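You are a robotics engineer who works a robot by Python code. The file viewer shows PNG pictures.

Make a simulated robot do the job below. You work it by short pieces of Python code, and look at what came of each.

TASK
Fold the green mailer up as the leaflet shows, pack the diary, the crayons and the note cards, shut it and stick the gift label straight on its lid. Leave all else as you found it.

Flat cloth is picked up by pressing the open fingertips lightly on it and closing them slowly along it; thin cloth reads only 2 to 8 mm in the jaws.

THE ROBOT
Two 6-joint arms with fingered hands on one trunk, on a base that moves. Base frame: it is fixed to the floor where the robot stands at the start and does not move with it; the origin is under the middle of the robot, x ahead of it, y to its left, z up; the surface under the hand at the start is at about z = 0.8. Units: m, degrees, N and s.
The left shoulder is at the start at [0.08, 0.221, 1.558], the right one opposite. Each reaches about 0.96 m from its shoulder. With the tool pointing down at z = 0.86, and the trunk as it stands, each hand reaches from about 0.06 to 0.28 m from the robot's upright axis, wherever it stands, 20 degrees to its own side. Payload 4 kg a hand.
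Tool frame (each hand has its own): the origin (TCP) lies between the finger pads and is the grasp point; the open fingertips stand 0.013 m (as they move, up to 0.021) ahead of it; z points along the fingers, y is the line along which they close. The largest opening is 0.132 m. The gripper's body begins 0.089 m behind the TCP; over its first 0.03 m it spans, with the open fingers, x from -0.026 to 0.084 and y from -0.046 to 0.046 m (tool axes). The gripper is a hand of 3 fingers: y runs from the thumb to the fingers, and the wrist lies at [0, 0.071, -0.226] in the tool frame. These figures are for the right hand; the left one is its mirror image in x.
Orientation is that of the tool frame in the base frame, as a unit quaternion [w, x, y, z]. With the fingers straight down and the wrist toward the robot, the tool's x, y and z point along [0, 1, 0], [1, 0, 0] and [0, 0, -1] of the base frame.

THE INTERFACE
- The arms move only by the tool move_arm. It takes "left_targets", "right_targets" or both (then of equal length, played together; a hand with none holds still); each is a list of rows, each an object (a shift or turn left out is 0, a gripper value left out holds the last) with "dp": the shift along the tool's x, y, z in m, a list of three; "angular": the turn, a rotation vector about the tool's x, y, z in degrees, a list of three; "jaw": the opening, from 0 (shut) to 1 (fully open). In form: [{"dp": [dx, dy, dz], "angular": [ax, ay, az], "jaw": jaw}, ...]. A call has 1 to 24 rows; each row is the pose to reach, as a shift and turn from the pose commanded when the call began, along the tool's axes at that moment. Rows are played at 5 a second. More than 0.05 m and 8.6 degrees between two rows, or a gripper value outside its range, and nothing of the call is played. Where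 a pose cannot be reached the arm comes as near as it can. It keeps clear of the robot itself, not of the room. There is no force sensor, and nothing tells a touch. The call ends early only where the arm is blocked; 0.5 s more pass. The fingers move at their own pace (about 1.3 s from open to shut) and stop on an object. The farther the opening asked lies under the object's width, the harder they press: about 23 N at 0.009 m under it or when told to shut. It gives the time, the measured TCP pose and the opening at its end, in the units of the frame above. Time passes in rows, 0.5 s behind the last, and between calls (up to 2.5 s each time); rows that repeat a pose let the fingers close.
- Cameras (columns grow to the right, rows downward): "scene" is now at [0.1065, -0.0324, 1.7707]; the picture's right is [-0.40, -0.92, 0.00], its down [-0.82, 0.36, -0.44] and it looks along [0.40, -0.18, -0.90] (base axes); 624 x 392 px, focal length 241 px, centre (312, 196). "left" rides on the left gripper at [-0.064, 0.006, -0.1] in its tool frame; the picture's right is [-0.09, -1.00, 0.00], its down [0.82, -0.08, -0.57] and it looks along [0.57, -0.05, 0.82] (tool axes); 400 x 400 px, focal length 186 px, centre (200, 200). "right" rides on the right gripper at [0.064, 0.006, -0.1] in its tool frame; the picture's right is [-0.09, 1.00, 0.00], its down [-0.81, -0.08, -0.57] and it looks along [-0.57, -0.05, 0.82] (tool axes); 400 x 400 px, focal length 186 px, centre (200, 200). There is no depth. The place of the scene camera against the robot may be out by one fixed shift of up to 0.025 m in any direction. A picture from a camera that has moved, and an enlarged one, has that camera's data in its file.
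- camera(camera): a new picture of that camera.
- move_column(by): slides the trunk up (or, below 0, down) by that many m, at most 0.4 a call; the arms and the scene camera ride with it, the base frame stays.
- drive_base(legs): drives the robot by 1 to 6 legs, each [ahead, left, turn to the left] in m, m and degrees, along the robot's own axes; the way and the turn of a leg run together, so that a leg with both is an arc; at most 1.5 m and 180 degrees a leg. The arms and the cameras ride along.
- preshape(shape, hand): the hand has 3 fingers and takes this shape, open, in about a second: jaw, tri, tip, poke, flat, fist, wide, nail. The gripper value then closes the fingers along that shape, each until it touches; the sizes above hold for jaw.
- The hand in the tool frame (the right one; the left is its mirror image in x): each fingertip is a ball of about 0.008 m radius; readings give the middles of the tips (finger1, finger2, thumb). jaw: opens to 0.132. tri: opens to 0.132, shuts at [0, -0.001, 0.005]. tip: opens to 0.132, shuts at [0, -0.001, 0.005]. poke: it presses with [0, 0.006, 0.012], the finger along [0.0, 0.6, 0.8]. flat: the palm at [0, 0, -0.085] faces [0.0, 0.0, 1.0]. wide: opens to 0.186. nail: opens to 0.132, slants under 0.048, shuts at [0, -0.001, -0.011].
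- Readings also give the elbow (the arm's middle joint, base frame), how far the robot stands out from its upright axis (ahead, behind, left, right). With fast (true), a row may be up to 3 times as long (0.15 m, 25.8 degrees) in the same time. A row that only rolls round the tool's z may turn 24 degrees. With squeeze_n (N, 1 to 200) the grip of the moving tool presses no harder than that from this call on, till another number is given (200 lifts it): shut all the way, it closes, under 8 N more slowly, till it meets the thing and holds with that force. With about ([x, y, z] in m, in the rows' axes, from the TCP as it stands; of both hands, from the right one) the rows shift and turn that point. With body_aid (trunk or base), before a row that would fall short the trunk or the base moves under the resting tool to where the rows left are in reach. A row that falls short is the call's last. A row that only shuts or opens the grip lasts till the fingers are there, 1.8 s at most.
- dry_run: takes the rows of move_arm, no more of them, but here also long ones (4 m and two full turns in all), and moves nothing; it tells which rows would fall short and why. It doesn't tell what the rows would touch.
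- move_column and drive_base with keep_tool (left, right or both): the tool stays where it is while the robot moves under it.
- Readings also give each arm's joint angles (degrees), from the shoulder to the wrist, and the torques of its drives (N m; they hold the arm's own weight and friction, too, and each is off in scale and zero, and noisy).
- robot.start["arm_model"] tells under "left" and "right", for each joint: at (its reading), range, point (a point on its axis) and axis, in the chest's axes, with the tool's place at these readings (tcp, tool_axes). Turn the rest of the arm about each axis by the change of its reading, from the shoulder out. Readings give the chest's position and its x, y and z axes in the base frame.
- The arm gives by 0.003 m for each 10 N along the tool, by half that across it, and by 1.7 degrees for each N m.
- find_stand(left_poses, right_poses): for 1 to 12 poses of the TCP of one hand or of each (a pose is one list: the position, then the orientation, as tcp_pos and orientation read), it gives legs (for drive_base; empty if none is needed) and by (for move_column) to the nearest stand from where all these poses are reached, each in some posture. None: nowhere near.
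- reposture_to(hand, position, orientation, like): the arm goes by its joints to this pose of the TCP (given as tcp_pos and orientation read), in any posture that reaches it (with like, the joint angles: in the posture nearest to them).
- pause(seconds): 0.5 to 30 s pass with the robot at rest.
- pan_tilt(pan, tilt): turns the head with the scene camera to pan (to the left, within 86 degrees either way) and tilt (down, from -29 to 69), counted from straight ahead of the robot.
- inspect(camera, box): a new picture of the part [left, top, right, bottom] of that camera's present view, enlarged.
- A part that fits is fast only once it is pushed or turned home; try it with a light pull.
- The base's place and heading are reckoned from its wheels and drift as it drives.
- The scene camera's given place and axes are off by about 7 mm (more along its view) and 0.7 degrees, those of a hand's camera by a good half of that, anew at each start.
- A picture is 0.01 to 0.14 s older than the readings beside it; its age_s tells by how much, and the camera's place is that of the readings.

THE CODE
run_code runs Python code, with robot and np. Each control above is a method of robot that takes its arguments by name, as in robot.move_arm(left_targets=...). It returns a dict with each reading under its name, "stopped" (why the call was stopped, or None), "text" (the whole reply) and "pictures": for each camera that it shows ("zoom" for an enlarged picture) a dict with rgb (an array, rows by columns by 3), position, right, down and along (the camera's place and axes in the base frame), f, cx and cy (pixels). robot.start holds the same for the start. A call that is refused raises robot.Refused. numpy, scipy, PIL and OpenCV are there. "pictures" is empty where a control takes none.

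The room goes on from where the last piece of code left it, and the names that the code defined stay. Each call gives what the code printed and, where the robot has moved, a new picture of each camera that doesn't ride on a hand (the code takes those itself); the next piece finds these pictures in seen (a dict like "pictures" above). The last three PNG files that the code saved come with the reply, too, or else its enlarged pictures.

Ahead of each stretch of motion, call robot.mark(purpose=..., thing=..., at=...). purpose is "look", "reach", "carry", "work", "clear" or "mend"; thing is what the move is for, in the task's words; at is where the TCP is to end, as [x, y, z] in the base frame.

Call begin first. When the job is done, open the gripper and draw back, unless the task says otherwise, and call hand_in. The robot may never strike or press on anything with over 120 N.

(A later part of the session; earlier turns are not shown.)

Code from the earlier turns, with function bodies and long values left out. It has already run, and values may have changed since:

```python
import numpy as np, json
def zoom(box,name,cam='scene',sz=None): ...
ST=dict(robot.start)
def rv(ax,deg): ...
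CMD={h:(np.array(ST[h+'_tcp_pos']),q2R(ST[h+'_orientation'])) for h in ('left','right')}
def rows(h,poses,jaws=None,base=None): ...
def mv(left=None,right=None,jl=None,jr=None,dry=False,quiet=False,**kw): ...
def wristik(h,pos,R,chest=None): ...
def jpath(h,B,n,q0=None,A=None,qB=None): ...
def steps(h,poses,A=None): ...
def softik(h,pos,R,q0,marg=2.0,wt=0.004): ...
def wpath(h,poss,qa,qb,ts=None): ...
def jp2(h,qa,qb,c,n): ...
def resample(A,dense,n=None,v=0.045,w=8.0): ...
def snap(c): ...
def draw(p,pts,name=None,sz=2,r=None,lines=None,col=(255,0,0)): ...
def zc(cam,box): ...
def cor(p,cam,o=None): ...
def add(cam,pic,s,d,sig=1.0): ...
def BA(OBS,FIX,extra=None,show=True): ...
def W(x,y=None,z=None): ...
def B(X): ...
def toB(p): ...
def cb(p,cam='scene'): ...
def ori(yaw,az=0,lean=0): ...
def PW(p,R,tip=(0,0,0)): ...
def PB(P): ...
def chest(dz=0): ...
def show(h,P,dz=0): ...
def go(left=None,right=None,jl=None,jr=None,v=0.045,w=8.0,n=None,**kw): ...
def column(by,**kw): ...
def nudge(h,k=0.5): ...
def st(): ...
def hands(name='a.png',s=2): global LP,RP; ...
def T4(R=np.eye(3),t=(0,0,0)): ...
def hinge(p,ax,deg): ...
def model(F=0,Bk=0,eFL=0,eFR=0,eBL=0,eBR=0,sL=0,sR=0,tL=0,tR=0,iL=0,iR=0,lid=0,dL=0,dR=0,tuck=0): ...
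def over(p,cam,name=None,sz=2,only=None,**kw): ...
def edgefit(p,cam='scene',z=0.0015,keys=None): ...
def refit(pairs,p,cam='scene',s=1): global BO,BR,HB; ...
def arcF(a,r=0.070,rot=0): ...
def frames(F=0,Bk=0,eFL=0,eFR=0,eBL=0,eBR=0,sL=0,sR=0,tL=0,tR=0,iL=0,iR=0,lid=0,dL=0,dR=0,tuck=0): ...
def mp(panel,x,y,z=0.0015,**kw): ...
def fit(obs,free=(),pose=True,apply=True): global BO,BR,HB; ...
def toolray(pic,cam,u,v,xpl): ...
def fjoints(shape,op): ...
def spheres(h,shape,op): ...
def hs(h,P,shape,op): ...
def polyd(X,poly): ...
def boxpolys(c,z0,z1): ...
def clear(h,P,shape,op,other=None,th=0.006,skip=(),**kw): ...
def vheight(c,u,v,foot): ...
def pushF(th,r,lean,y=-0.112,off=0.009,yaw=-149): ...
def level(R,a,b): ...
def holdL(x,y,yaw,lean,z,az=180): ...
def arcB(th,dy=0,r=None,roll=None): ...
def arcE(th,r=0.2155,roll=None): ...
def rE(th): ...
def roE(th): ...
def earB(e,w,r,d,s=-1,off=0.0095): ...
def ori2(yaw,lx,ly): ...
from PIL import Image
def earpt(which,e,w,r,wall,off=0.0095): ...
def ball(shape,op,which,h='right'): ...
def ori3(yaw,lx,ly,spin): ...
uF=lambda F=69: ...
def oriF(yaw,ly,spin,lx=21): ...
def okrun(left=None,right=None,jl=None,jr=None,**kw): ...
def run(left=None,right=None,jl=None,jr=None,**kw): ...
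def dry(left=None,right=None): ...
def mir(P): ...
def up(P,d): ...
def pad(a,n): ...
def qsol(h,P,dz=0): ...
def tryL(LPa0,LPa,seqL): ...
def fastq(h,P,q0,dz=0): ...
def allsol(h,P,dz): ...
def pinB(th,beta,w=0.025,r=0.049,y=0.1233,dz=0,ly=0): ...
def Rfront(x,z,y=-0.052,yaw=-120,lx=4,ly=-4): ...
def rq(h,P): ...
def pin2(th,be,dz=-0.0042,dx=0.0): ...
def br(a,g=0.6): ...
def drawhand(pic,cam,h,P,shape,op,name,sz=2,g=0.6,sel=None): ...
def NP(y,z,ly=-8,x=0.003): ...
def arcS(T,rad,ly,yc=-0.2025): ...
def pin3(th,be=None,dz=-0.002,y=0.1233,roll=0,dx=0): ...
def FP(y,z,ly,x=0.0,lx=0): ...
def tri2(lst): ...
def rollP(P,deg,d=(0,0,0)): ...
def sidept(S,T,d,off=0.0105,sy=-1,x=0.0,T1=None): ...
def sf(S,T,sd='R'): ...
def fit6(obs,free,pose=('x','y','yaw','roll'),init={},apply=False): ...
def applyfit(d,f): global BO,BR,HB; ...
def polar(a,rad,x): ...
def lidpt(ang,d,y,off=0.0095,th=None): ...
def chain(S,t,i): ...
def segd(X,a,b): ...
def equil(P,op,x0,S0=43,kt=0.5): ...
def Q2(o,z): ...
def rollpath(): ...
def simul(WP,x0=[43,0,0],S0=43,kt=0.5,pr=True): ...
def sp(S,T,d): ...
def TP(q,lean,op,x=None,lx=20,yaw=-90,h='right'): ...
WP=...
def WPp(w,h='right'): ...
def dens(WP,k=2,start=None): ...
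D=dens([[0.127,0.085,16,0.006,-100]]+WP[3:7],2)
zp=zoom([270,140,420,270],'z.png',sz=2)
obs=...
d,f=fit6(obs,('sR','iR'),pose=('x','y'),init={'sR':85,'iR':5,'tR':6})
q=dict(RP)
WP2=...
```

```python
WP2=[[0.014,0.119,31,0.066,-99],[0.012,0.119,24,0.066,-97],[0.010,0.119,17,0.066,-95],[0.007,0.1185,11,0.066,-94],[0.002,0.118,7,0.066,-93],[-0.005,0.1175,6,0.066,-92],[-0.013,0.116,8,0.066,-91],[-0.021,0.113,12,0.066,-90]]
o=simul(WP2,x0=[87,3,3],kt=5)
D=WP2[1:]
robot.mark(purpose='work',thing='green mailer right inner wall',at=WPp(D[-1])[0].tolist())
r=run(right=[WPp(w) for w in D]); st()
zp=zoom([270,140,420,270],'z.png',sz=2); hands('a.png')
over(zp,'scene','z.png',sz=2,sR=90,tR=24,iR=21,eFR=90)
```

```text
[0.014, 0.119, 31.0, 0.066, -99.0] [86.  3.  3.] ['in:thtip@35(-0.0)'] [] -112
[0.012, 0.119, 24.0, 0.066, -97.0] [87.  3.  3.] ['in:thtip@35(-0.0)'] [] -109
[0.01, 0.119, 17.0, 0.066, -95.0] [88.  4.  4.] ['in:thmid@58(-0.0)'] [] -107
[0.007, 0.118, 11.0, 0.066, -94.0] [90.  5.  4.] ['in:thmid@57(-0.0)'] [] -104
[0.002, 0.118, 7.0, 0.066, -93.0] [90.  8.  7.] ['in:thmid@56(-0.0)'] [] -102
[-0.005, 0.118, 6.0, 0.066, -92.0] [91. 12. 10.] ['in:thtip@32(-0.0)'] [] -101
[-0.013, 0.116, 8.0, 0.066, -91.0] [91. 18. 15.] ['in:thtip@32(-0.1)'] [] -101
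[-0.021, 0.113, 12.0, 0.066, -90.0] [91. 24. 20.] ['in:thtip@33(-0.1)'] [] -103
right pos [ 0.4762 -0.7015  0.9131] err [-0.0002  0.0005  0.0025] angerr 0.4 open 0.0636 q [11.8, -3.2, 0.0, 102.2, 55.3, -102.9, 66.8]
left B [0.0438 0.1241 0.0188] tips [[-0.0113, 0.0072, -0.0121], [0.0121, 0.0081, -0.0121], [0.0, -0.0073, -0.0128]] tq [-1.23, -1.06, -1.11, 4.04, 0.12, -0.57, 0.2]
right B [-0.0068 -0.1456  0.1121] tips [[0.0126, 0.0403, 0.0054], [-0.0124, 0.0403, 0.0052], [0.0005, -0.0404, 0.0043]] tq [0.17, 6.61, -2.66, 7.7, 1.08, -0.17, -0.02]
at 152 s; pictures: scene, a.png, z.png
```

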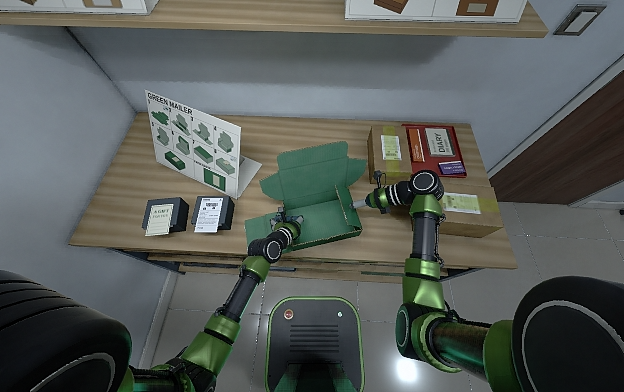

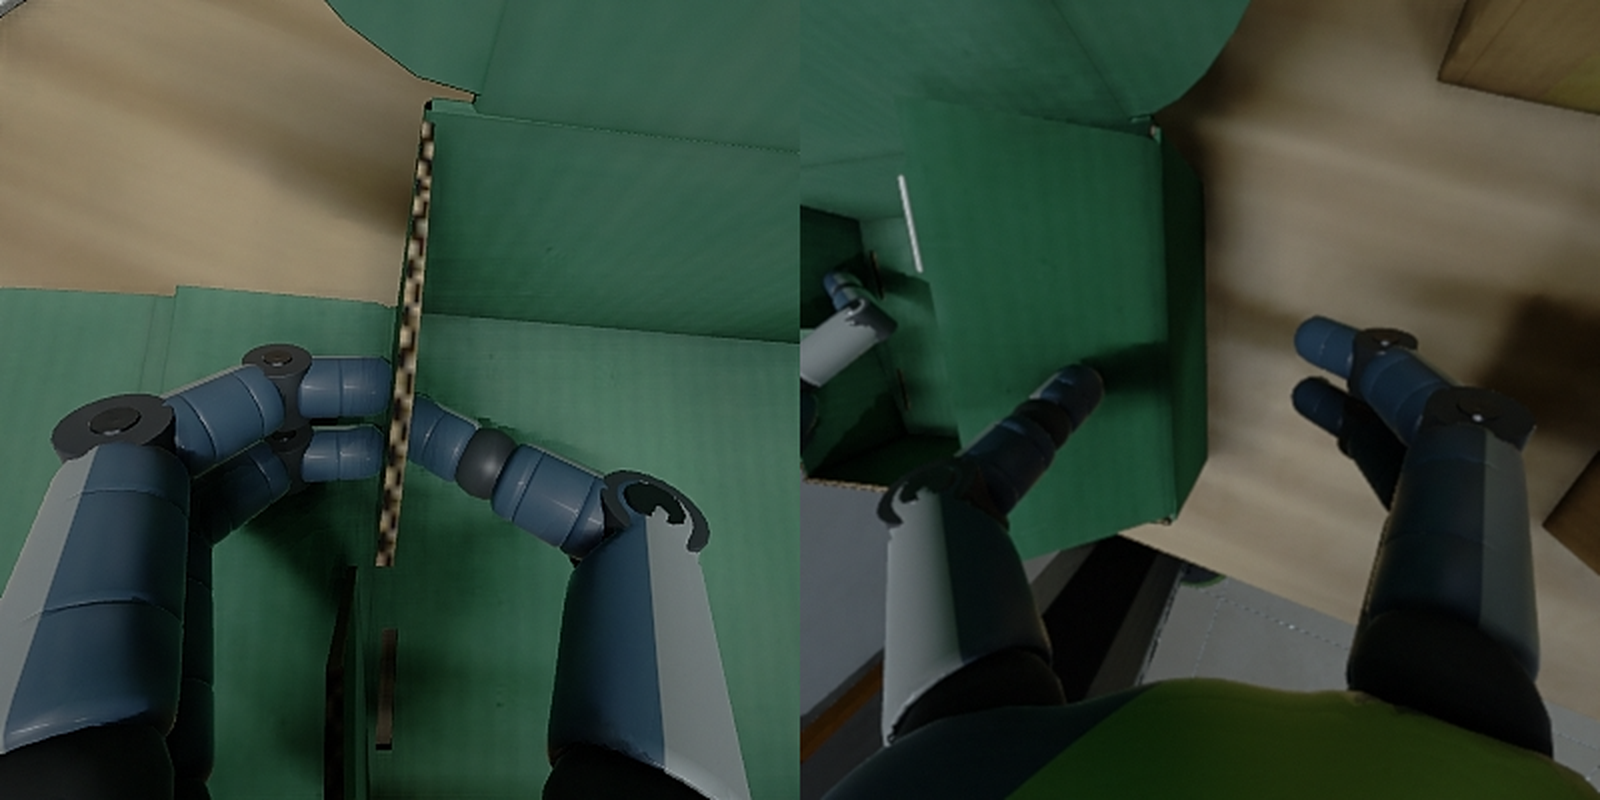

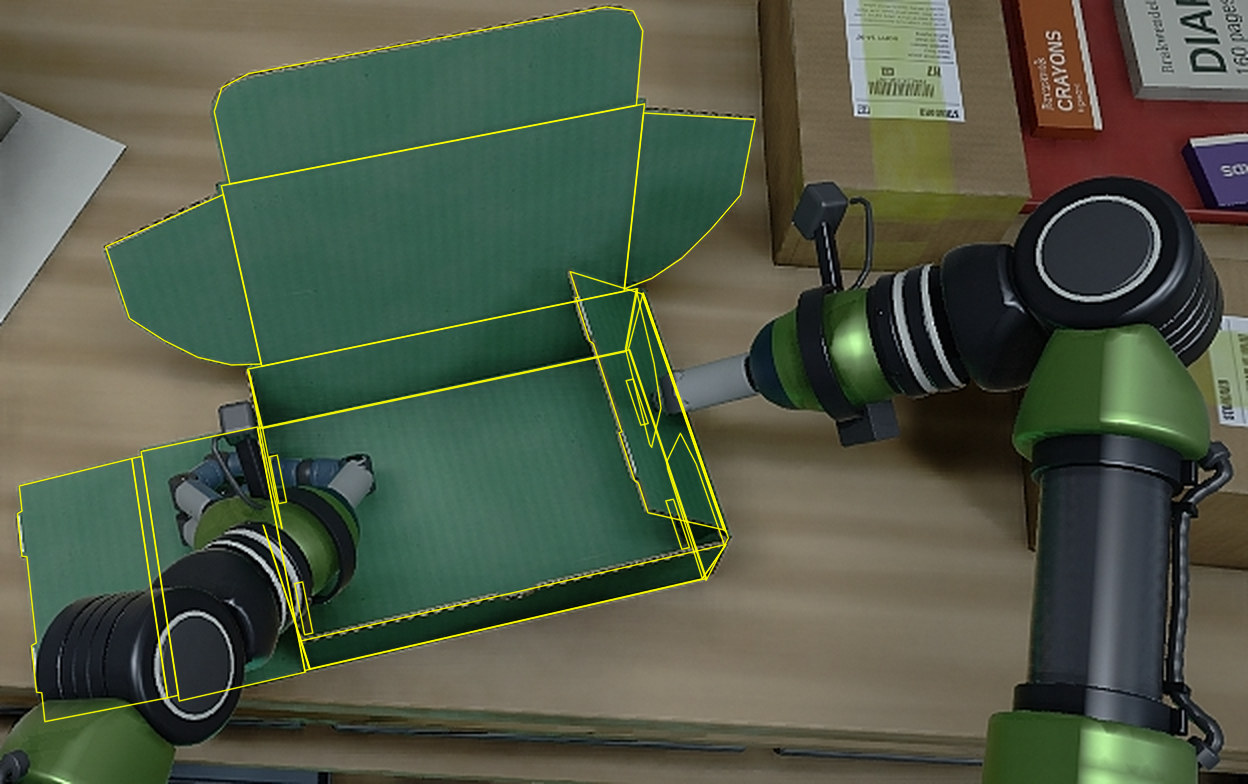

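```python
WP3=[WP2[-1],sp(90,60,0.036)+[17,0.060,-90],sp(90,75,0.039)+[21,0.055,-90],sp(90,90,0.042)+[23,0.051,-90],sp(90,102,0.044)+[20,0.050,-90],sp(90,114,0.046)+[16,0.049,-90],sp(90,126,0.047)+[11,0.0455,-90]]
o=simul(WP3,x0=[90,24,21],kt=3)
D=WP3[1:]
robot.mark(purpose='work',thing='green mailer right inner wall',at=WPp(D[-1])[0].tolist())
r=run(right=[WPp(w) for w in D],jr=[0.060/0.132,0.055/0.132,0.051/0.132,0.051/0.132,0.051/0.132,0.046/0.132]); st()
zp=zoom([300,160,400,255],'z.png',sz=2); hands('a.png')
over(zp,'scene','z.png',sz=2,sR=90,tR=65,iR=61,eFR=90,eBR=92)
```

```text
[-0.021, 0.113, 12.0, 0.066, -90.0] [91. 25. 21.] ['in:thtip@33(-0.1)'] [] -103
[-0.03, 0.109, 17.0, 0.06, -90.0] [91. 31. 28.] ['in:thtip@35(-0.1)'] [] -104
[-0.039, 0.102, 21.0, 0.055, -90.0] [91. 40. 35.] ['in:thtip@38(-0.1)'] [] -104
[-0.047, 0.091, 23.0, 0.051, -90.0] [90. 47. 42.] ['in:thtip@41(-0.1)'] [] -103
[-0.05, 0.082, 20.0, 0.05, -90.0] [90. 53. 49.] ['out:f2tip@55(2.5)', 'in:thtip@43(-0.1)'] [] -100
[-0.051, 0.071, 16.0, 0.049, -90.0] [90. 59. 55.] ['out:f2tip@48(1.5)', 'in:thtip@46(-0.1)'] [] -97
[-0.049, 0.06, 11.0, 0.046, -90.0] [89. 66. 61.] ['out:f1tip@52(-0.0)', 'in:thtip@49(-0.1)'] [] -93
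right pos [ 0.4726 -0.6642  0.8618] err [ 0.0018 -0.0001  0.0014] angerr 0.3 open 0.0474 q [5.4, -5.3, 0.0, 96.0, 53.5, -92.8, 63.9]
left B [0.0455 0.1237 0.018 ] tips [[-0.0113, 0.0072, -0.0121], [0.0121, 0.0081, -0.0121], [0.0, -0.0073, -0.0128]] tq [-1.33, -1.26, -2.66, 5.66, 0.23, -0.23, 0.08]
right B [-0.0059 -0.1082  0.0608] tips [[0.0114, 0.0278, 0.0048], [-0.012, 0.0277, 0.0041], [-0.0001, -0.0333, 0.0028]] tq [0.89, 6.96, -2.6, 8.03, 0.09, -0.13, 0.07]
at 154 s; pictures: scene, a.png, z.png
```

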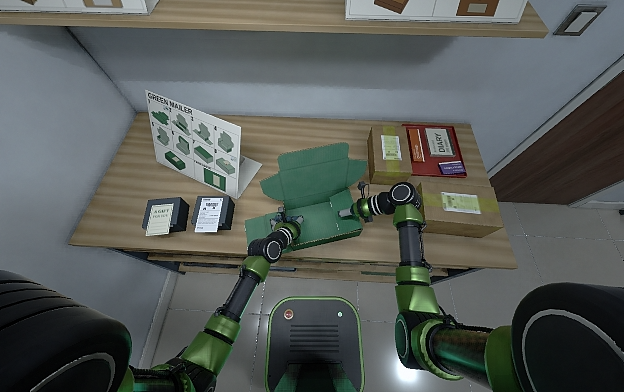

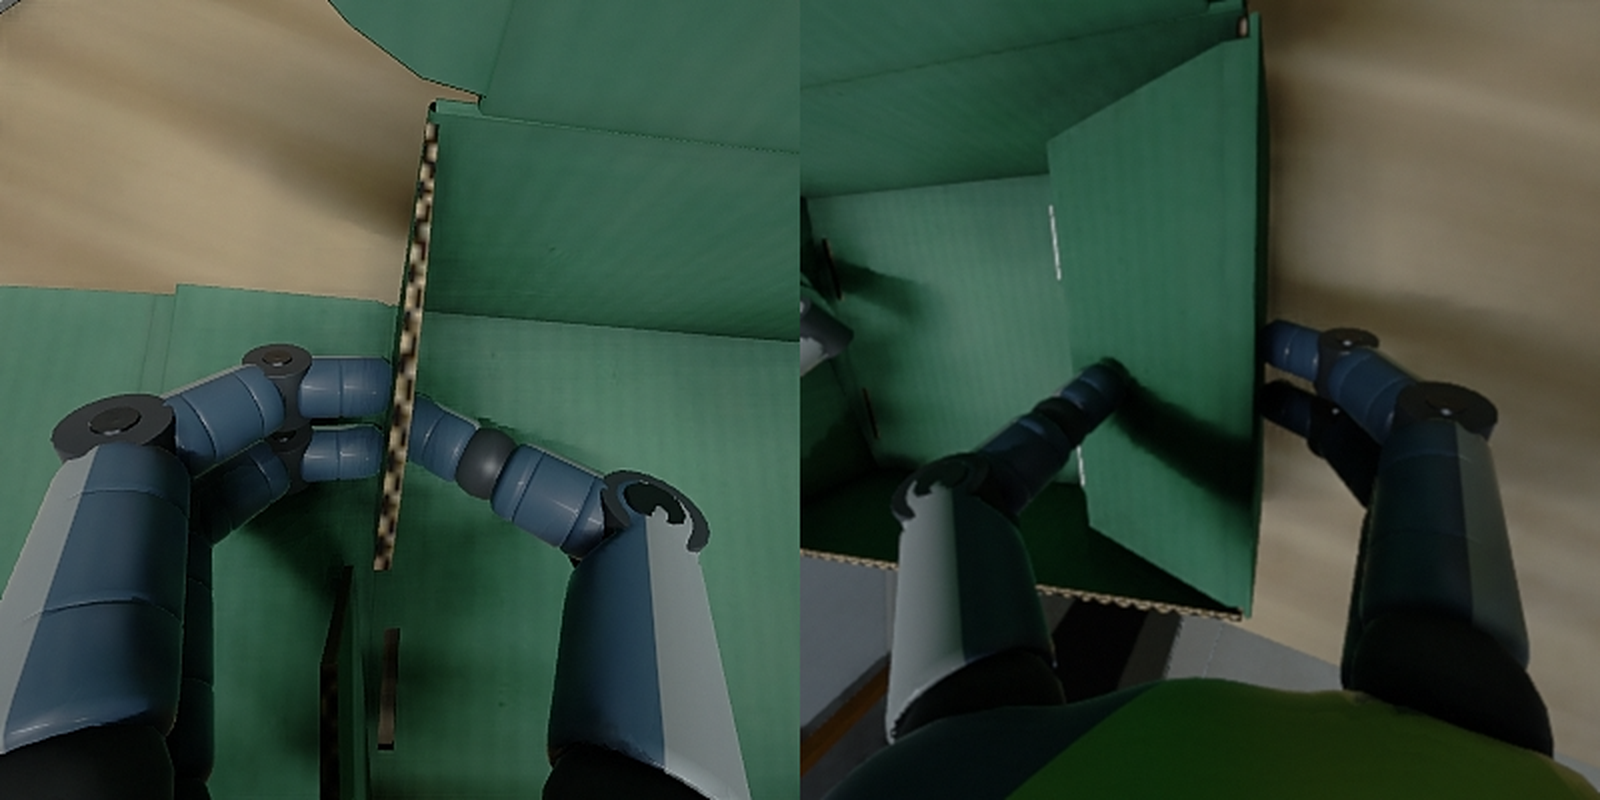

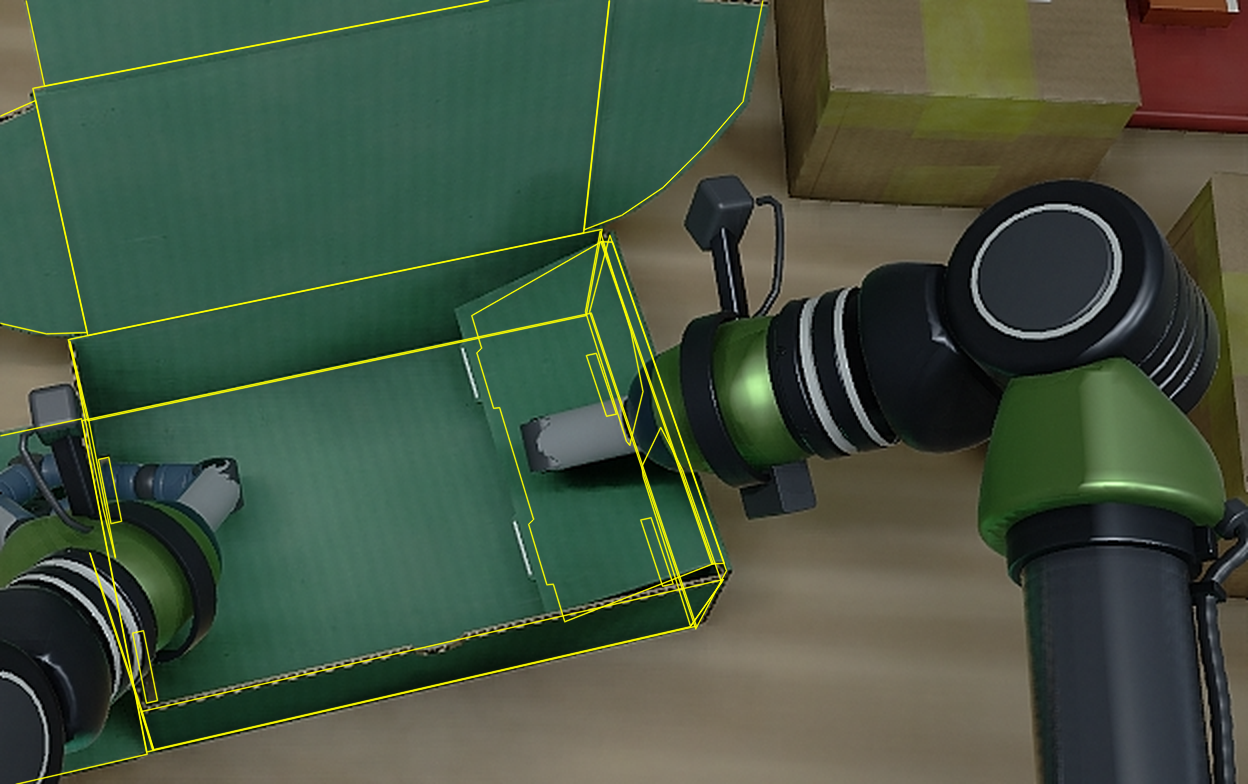

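```python
obs=[(zp,'scene',2,[('iR',0.078,-0.281,455,308),('sR',0.0815,-0.202,612,231),('sR',-0.0815,-0.202,731,570),('base',-0.0815,-0.126,696,628)]),
     (RP,'right',2,[('iR',0.078,-0.281,247,142),('iR',-0.078,-0.281,290,526),('sR',0.0815,-0.202,459,14),('sR',-0.0815,-0.202,452,616),('iR',0.078,-0.2085,432,42)])]
d,f=fit6(obs,('sR','tR','iR'),pose=('x','y'),init={'sR':88,'iR':60,'tR':60})
q=dict(RP); q['rgb']=br(RP['rgb']); over(q,'right','r.png',sz=2,sR=f['sR'],tR=f['tR'],iR=f['iR'],eFR=90,eBR=92,only=('sR','tR','iR','base','eFR','eBR','front','back'))
z1=zoom([200,0,260,60],'z1.png',cam='right',sz=1.5); z2=zoom([195,275,255,335],'z2.png',cam='right',sz=1.5)
Image.fromarray(np.hstack([br(z1['rgb']),br(z2['rgb'])])).resize((1400,700)).save('z.png')
import os; os.remove('z1.png'); os.remove('z2.png')
```

```text
{'x': 0.8, 'y': 0.0} {'sR': 89.3, 'tR': 90.3, 'iR': 23.4}
[0.1, -2.4, -0.2, 1.7, -1.8, -1.7, -0.3, -1.7, 0.9, -2.2, 1.6, 2.5, -0.0, 4.1, -0.9, -1.5, 0.4, 3.1]
at 154 s; pictures: r.png, z.png
```

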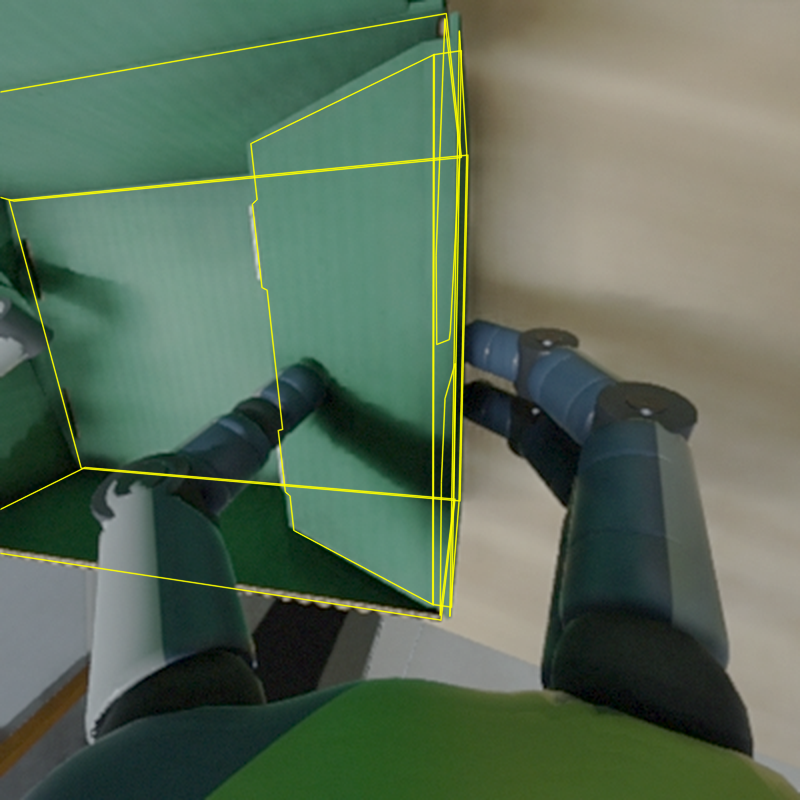

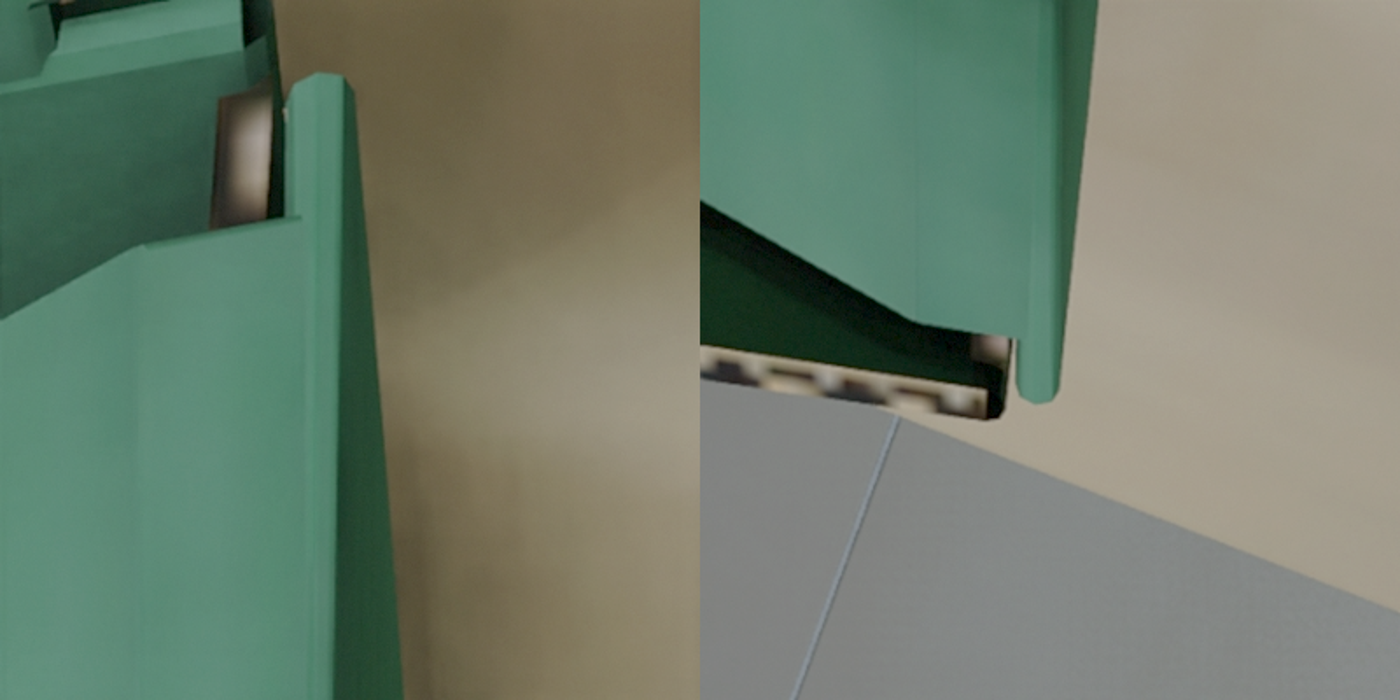

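```python
def sp9(T,d): q=sidept(90,T,d,off=0.0093,T1=90); return [-q[1]-0.126,q[2]]
D=[]
for T,le in ((132,7),(142,4),(152,2),(162,0),(171,0),(180,0)):
    o_,z_=sp9(T,0.048); D.append([o_,z_,le,(0.0093-o_)/np.cos(np.radians(le))-0.016,-90])
print(np.round(D,4))
P=[WPp(w) for w in D]
print(clear('right',P[-1],'jaw',0.009,sR=90,tR=90,iR=90,eFR=90,eBR=90))
robot.mark(purpose='work',thing='green mailer right inner wall',at=P[-1][0].tolist())
r=run(right=P+[P[-1]],jr=[w[3]/0.132 for w in D[:-1]]+[0.006/0.132,0.0]); st(); print(r['text'])
zp=zoom([300,160,400,255],'z.png',sz=2); hands('a.png')
```

```text
[[ -0.0484   0.0523   7.       0.0421 -90.    ]
 [ -0.0434   0.0454   4.       0.0368 -90.    ]
 [ -0.0372   0.0395   2.       0.0306 -90.    ]
 [ -0.0302   0.0347   0.       0.0235 -90.    ]
 [ -0.0232   0.0315   0.       0.0165 -90.    ]
 [ -0.0158   0.0295   0.       0.0091 -90.    ]]
['eFR-f2tip 4', 'eFR-thtip 4', 'eBR-f1tip 4', 'sR-f1tip 1', 'sR-f2tip 1', 'iR-thtip 1']
right pos [ 0.469  -0.6762  0.8353] err [-0.0016  0.003   0.0001] angerr 0.1 open 0.0235 q [1.4, -7.9, 0.0, 97.1, 43.8, -84.1, 65.2]
left B [0.0456 0.1236 0.0181] tips [[-0.0113, 0.0072, -0.0121], [0.0121, 0.0081, -0.0121], [0.0, -0.0073, -0.0128]] tq [-0.6, -1.38, -1.07, 5.03, 0.36, -0.11, 0.2]
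right B [-0.0109 -0.1196  0.0343] tips [[0.0128, 0.0133, 0.0042], [-0.0121, 0.0131, 0.0032], [-0.0004, -0.0225, 0.0028]] tq [1.95, 8.01, -2.92, 8.88, -0.13, 0.29, -0.04]
time_s: 156.9
left_tcp_pos: [0.4954, -0.4279, 0.8191]
left_orientation: [0.378, -0.051, 0.924, 0.021]
left_opening: 0.0001
left_shape: nail
left_fingertips: [[-0.0113, 0.0072, -0.0121], [0.0121, 0.0081, -0.0121], [0.0, -0.0073, -0.0128]]
left_joint angles: [-19.8, -19.9, 0.0, 95.3, 38.4, -24.6, 77.4]
left_joint torques: [-0.6, -1.38, -1.07, 5.03, 0.36, -0.11, 0.2]
left_elbow: [0.0425, -0.2349, 1.1033]
right_tcp_pos: [0.469, -0.6762, 0.8353]
right_orientation: [-0.011, 0.983, 0.061, 0.173]
right_opening: 0.0235
right_shape: jaw
right_fingertips: [[0.0128, 0.0133, 0.0042], [-0.0121, 0.0131, 0.0032], [-0.0004, -0.0225, 0.0028]]
right_joint angles: [1.4, -7.9, 0.0, 97.1, 43.8, -84.1, 65.2]
right_joint torques: [1.95, 8.01, -2.92, 8.88, -0.13, 0.29, -0.04]
right_elbow: [0.0623, -0.7119, 1.0913]
right joints allow a turn about the tool's z of: [80.0, -250.0]
trunk travel left (down, up): [-0.721, 0.119]
robot x, y, heading: [0.0186, -0.4815, -6.2]
stands out: [0.512, 0.29, 0.318, 0.294]
chest position: [0.0199, -0.4857, 1.4684]
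chest axes: [[0.9943, -0.1066, -0.0004], [0.1066, 0.9943, -0.0001], [0.0004, 0.0001, 1.0]]
head pan, tilt: [-0.1, 62.0]
at 157 s; pictures: scene, z.png, a.png
```

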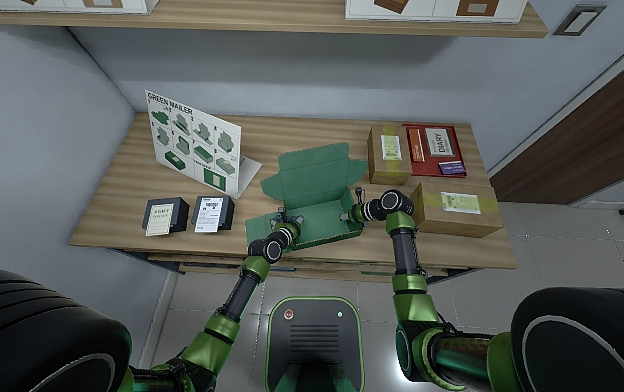

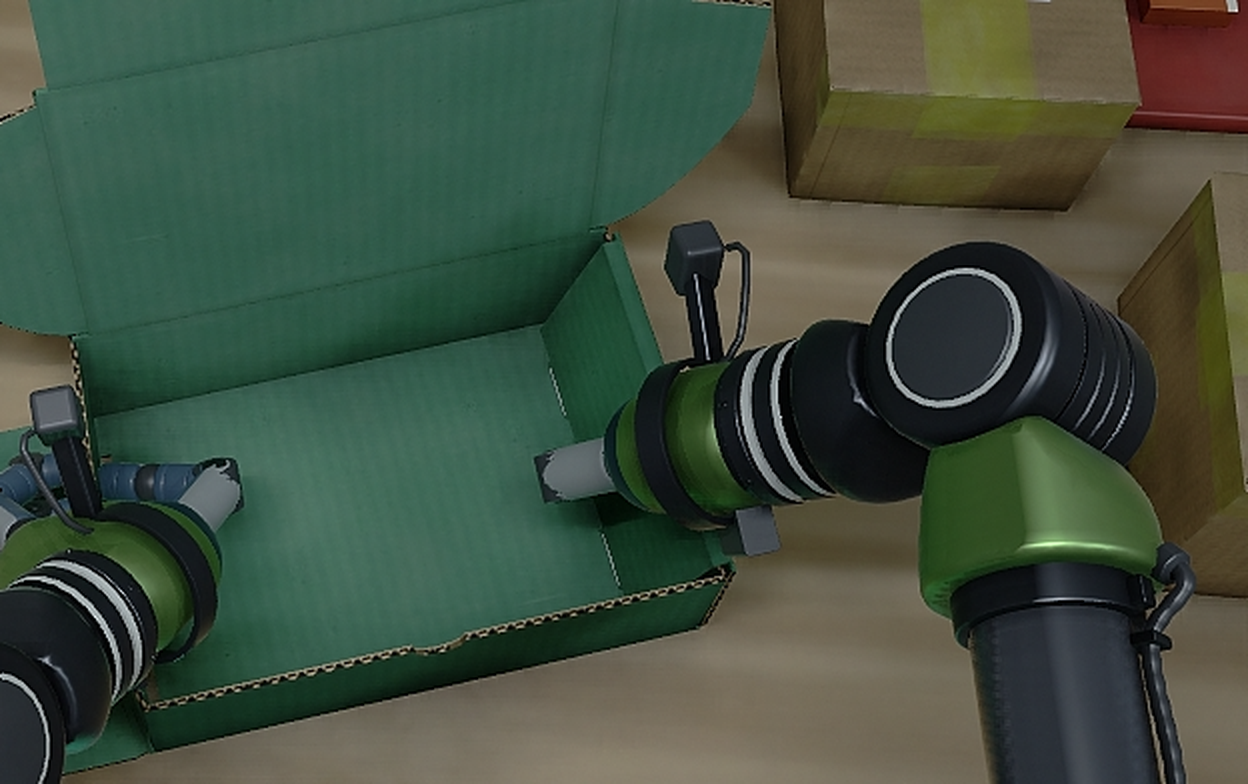

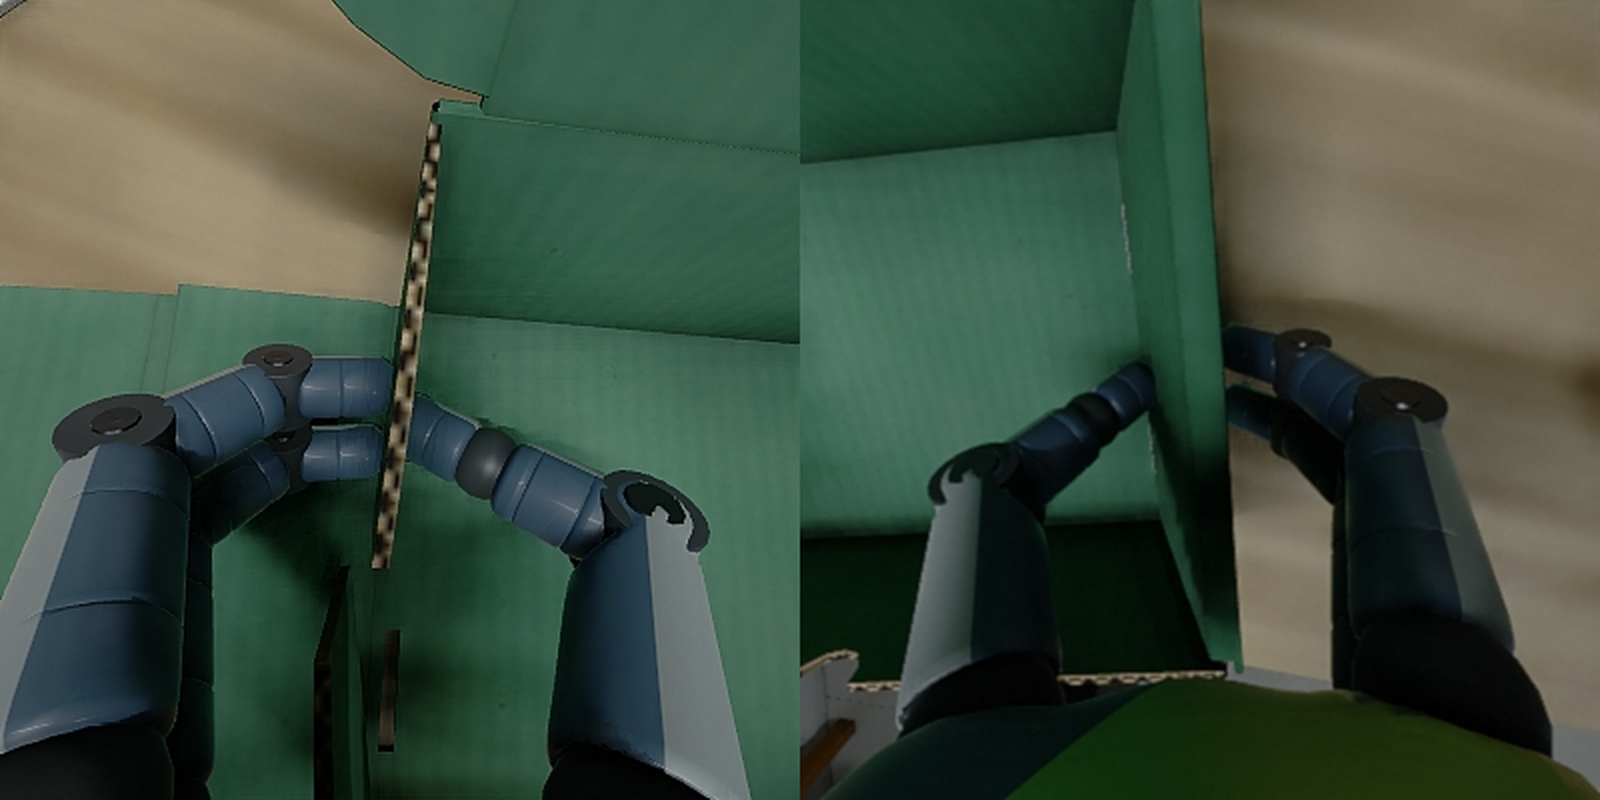

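```python
z1=zoom([130,0,230,150],'z1.png',cam='right'); z2=zoom([150,200,250,350],'z2.png',cam='right')
print(z1['rgb'].shape)
Image.fromarray(np.hstack([br(z1['rgb']),br(z2['rgb'])])).resize((1500,750),Image.LANCZOS).save('r.png'); os.remove('z1.png'); os.remove('z2.png')
zs=zoom([330,185,375,240],'z.png',sz=2)
obs=[(zp,'scene',2,[('iR',0.078,-0.281,541,324),('sR',0.0815,-0.202,617,233),('sR',-0.0815,-0.202,735,568),('base',-0.0815,-0.126,702,626)]),
     (RP,'right',2,[('iR',0.078,-0.281,316,131),('iR',-0.078,-0.281,362,520),('sR',-0.0815,-0.202,440,668)])]
d,f=fit6(obs,('sR','iR'),pose=('x','y'),init={'sR':88,'iR':75,'tR':90})
```

```text
(400, 400, 3)
{'x': -0.4, 'y': -2.6} {'sR': 89.8, 'iR': 70.1}
[-0.8, 0.2, -0.2, 1.3, -1.1, -0.3, -0.1, -0.4, 0.1, -0.4, 0.9, 0.9, 1.3, -0.3]
at 157 s; pictures: r.png, z.png
```

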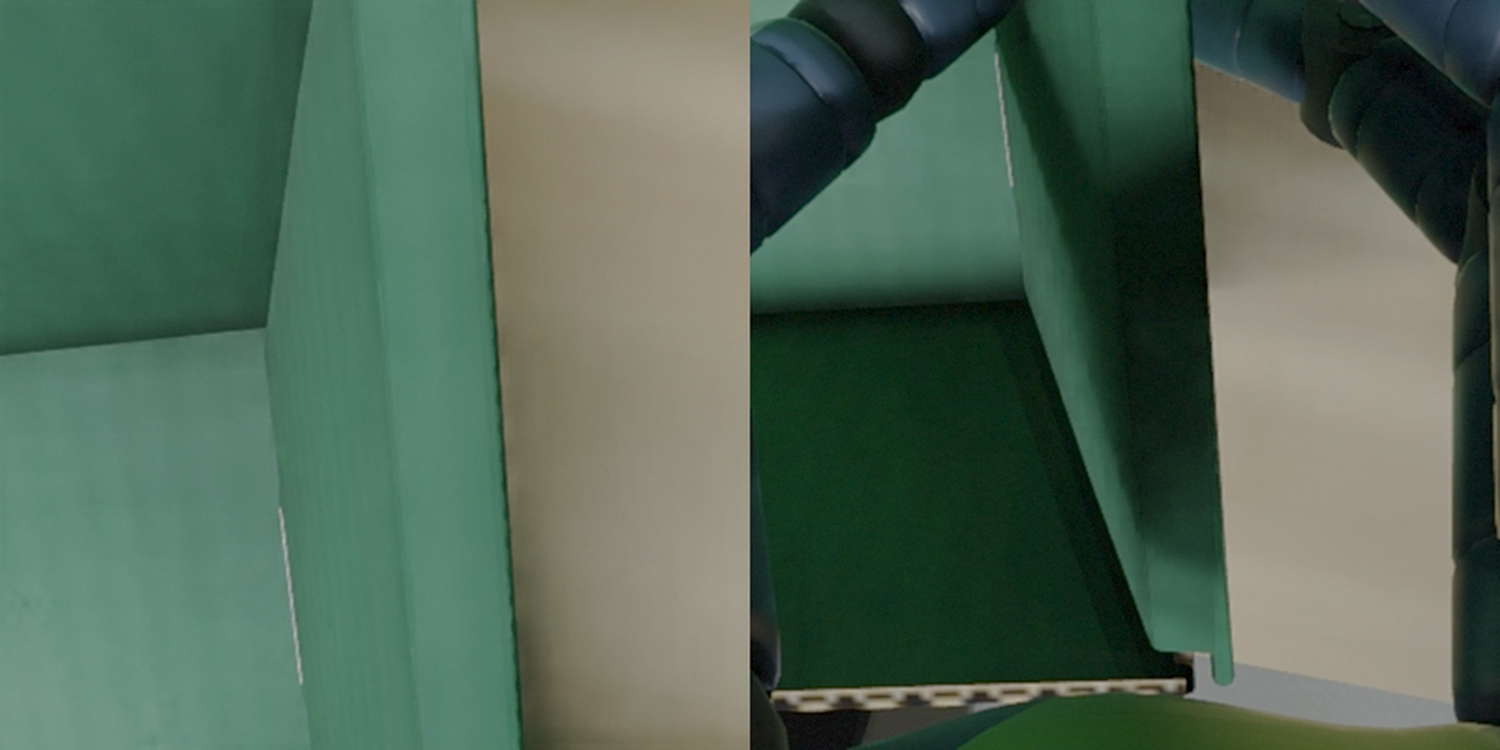

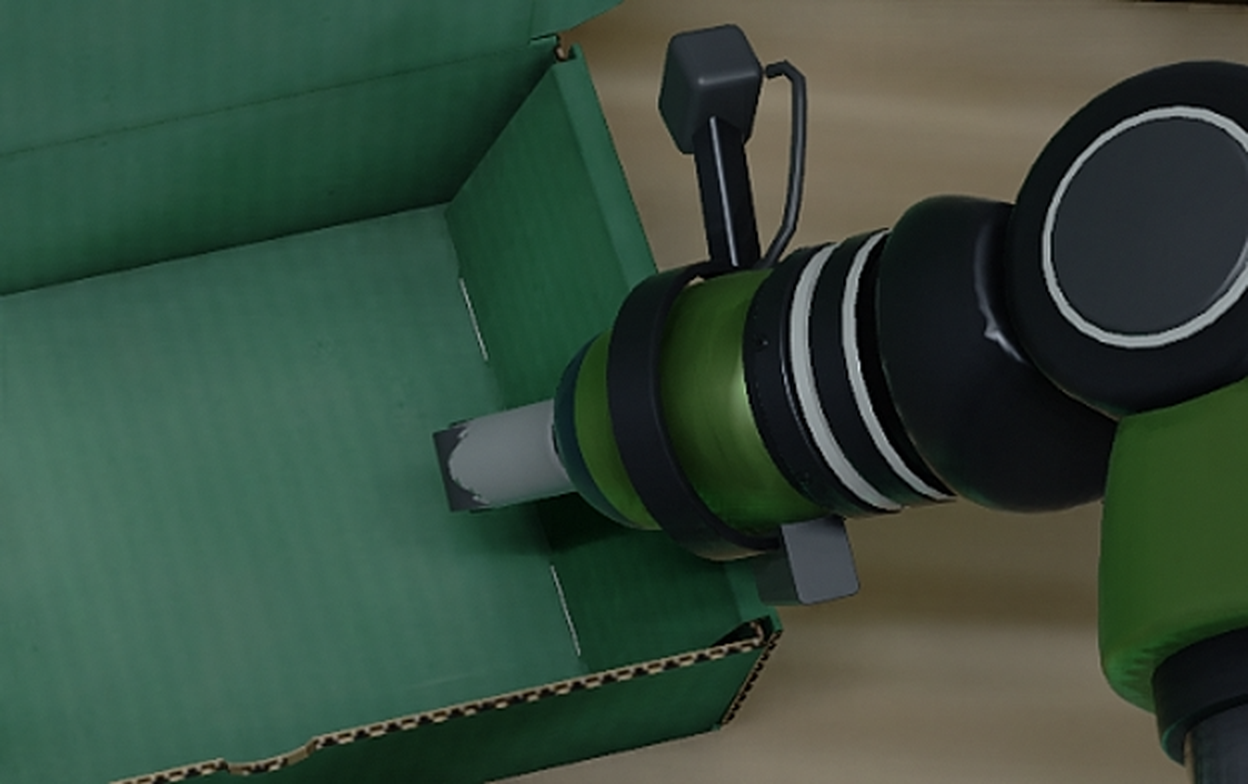

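```python
A=CMD['right']; pA,RA=PB(A); cpt=pA+RA@np.array([0,0.0132,0.004]); print(cpt)
def rollabout(P,c,deg,d=(0,0,0)):
    p,R=PB(P); Q=rv([1,0,0],deg); return PW(c+Q@(p-c)+np.array(d),Q@R)
P8=rollabout(A,cpt,9); p,R=PB(P8); print('thumb',pA+RA@np.array([0,-0.0225,0.004]),p+R@np.array([0,-0.0225,0.004]))
robot.mark(purpose='work',thing='green mailer right inner wall',at=P8[0].tolist())
r=run(right=[rollabout(A,cpt,3),rollabout(A,cpt,6),P8,P8],jr=0.0); st()
zp=zoom([330,185,375,240],'z.png',sz=2); hands('a.png')
```

```text
[-0.0083 -0.136   0.0304]
thumb [-0.0083 -0.1003  0.0304] [-0.0083 -0.1007  0.036 ]
right pos [ 0.4707 -0.6812  0.838 ] err [ 0.     -0.0013  0.0008] angerr 0.6 open 0.0177 q [7.0, -6.0, 0.0, 93.4, 51.8, -88.9, 62.1]
left B [0.0457 0.1232 0.0183] tips [[-0.0113, 0.0072, -0.0121], [0.0123, 0.0076, -0.0126], [0.0, -0.0073, -0.0128]] tq [-1.31, -1.47, -1.31, 4.98, 0.28, -0.59, 0.25]
right B [-0.0098 -0.1248  0.037 ] tips [[0.0114, 0.0077, 0.0026], [-0.0121, 0.0093, 0.0032], [-0.0006, -0.0133, -0.0003]] tq [-0.01, 8.42, -2.36, 8.82, 1.18, -0.31, -0.14]
at 158 s; pictures: scene, z.png, a.png
```

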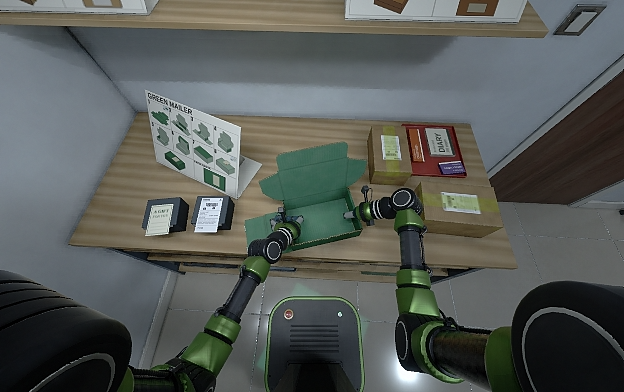

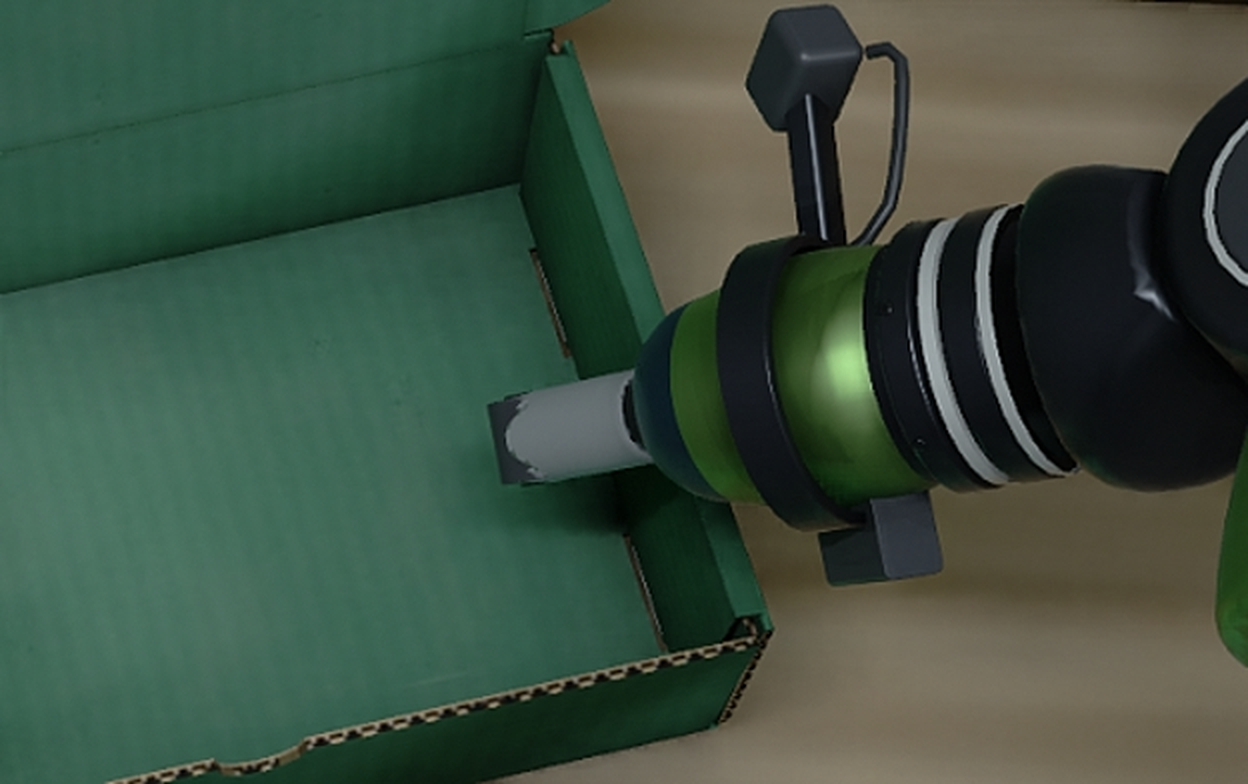

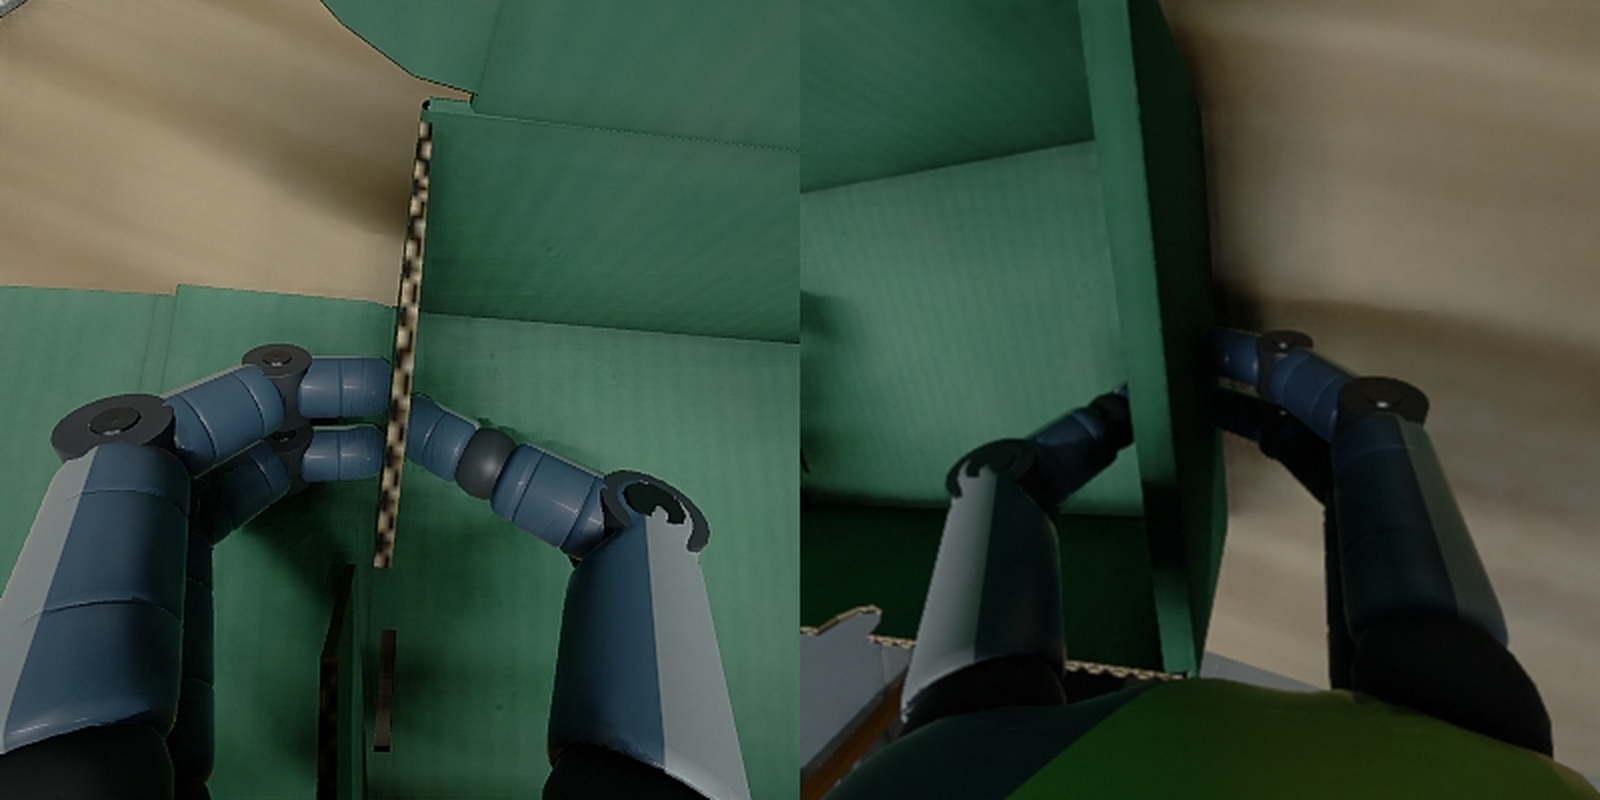

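```python
print([k for k in r.keys()]); print(r['text'][-300:], r['stopped'])
z1=zoom([345,200,367,232],'z1.png'); 
A=CMD['right']; pA,RA=PB(A); cpt=pA+RA@np.array([0,0.0085,0.003])
Rr=[rollabout(A,cpt,-5,(0,0,-0.001)),rollabout(A,cpt,-10,(0,0,-0.002)),rollabout(A,cpt,-15,(0,0,-0.004)),rollabout(A,cpt,-15,(0,0,-0.005))]
robot.mark(purpose='work',thing='green mailer right inner wall tabs',at=Rr[-1][0].tolist())
r=run(right=Rr,jr=0.0); st(); print([k for k in r.keys() if k not in ST], r['stopped'])
z2=zoom([345,200,367,232],'z1.png'); os.remove('z1.png')
Image.fromarray(np.vstack([br(z1['rgb']),br(z2['rgb'])])).resize((1248,1568),Image.LANCZOS).save('z.png'); hands('a.png')
```

```text
['stopped', 'text', 'time_s', 'left_tcp_pos', 'left_orientation', 'left_opening', 'left_shape', 'left_fingertips', 'left_joint angles', 'left_joint torques', 'left_elbow', 'right_tcp_pos', 'right_orientation', 'right_opening', 'right_shape', 'right_fingertips', 'right_joint angles', 'right_joint torques', 'right_elbow', "right joints allow a turn about the tool's z of", 'trunk travel left (down, up)', 'robot x, y, heading', 'stands out', 'chest position', 'chest axes', 'head pan, tilt', 'pictures']
-250.0]
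trunk travel left (down, up): [-0.721, 0.119]
robot x, y, heading: [0.0186, -0.4815, -6.2]
stands out: [0.518, 0.29, 0.317, 0.321]
chest position: [0.0201, -0.4864, 1.4671]
chest axes: [[0.9943, -0.1067, -0.0006], [0.1067, 0.9943, 0.0003], [0.0005, -0.0004, 1.0]]
head pan, tilt: [-0.1, 62.0] None
right pos [ 0.4717 -0.6817  0.8336] err [ 0.0011 -0.0026  0.0036] angerr 0.2 open 0.016 q [-2.0, -8.6, 0.0, 98.4, 37.7, -80.9, 67.5]
left B [0.0457 0.1235 0.0183] tips [[-0.0113, 0.0072, -0.0121], [0.0115, 0.0075, -0.0112], [0.0, -0.0073, -0.0128]] tq [-0.65, -1.46, -1.8, 4.32, 0.32, -0.38, 0.34]
right B [-0.0089 -0.1254  0.0326] tips [[0.0119, 0.0088, 0.0033], [-0.0117, 0.0081, 0.0029], [0.0, -0.0114, -0.0002]] tq [-0.2, 4.73, -2.54, 6.24, 0.65, -0.22, -0.09]
[] None
at 160 s; pictures: scene, z.png, a.png
```

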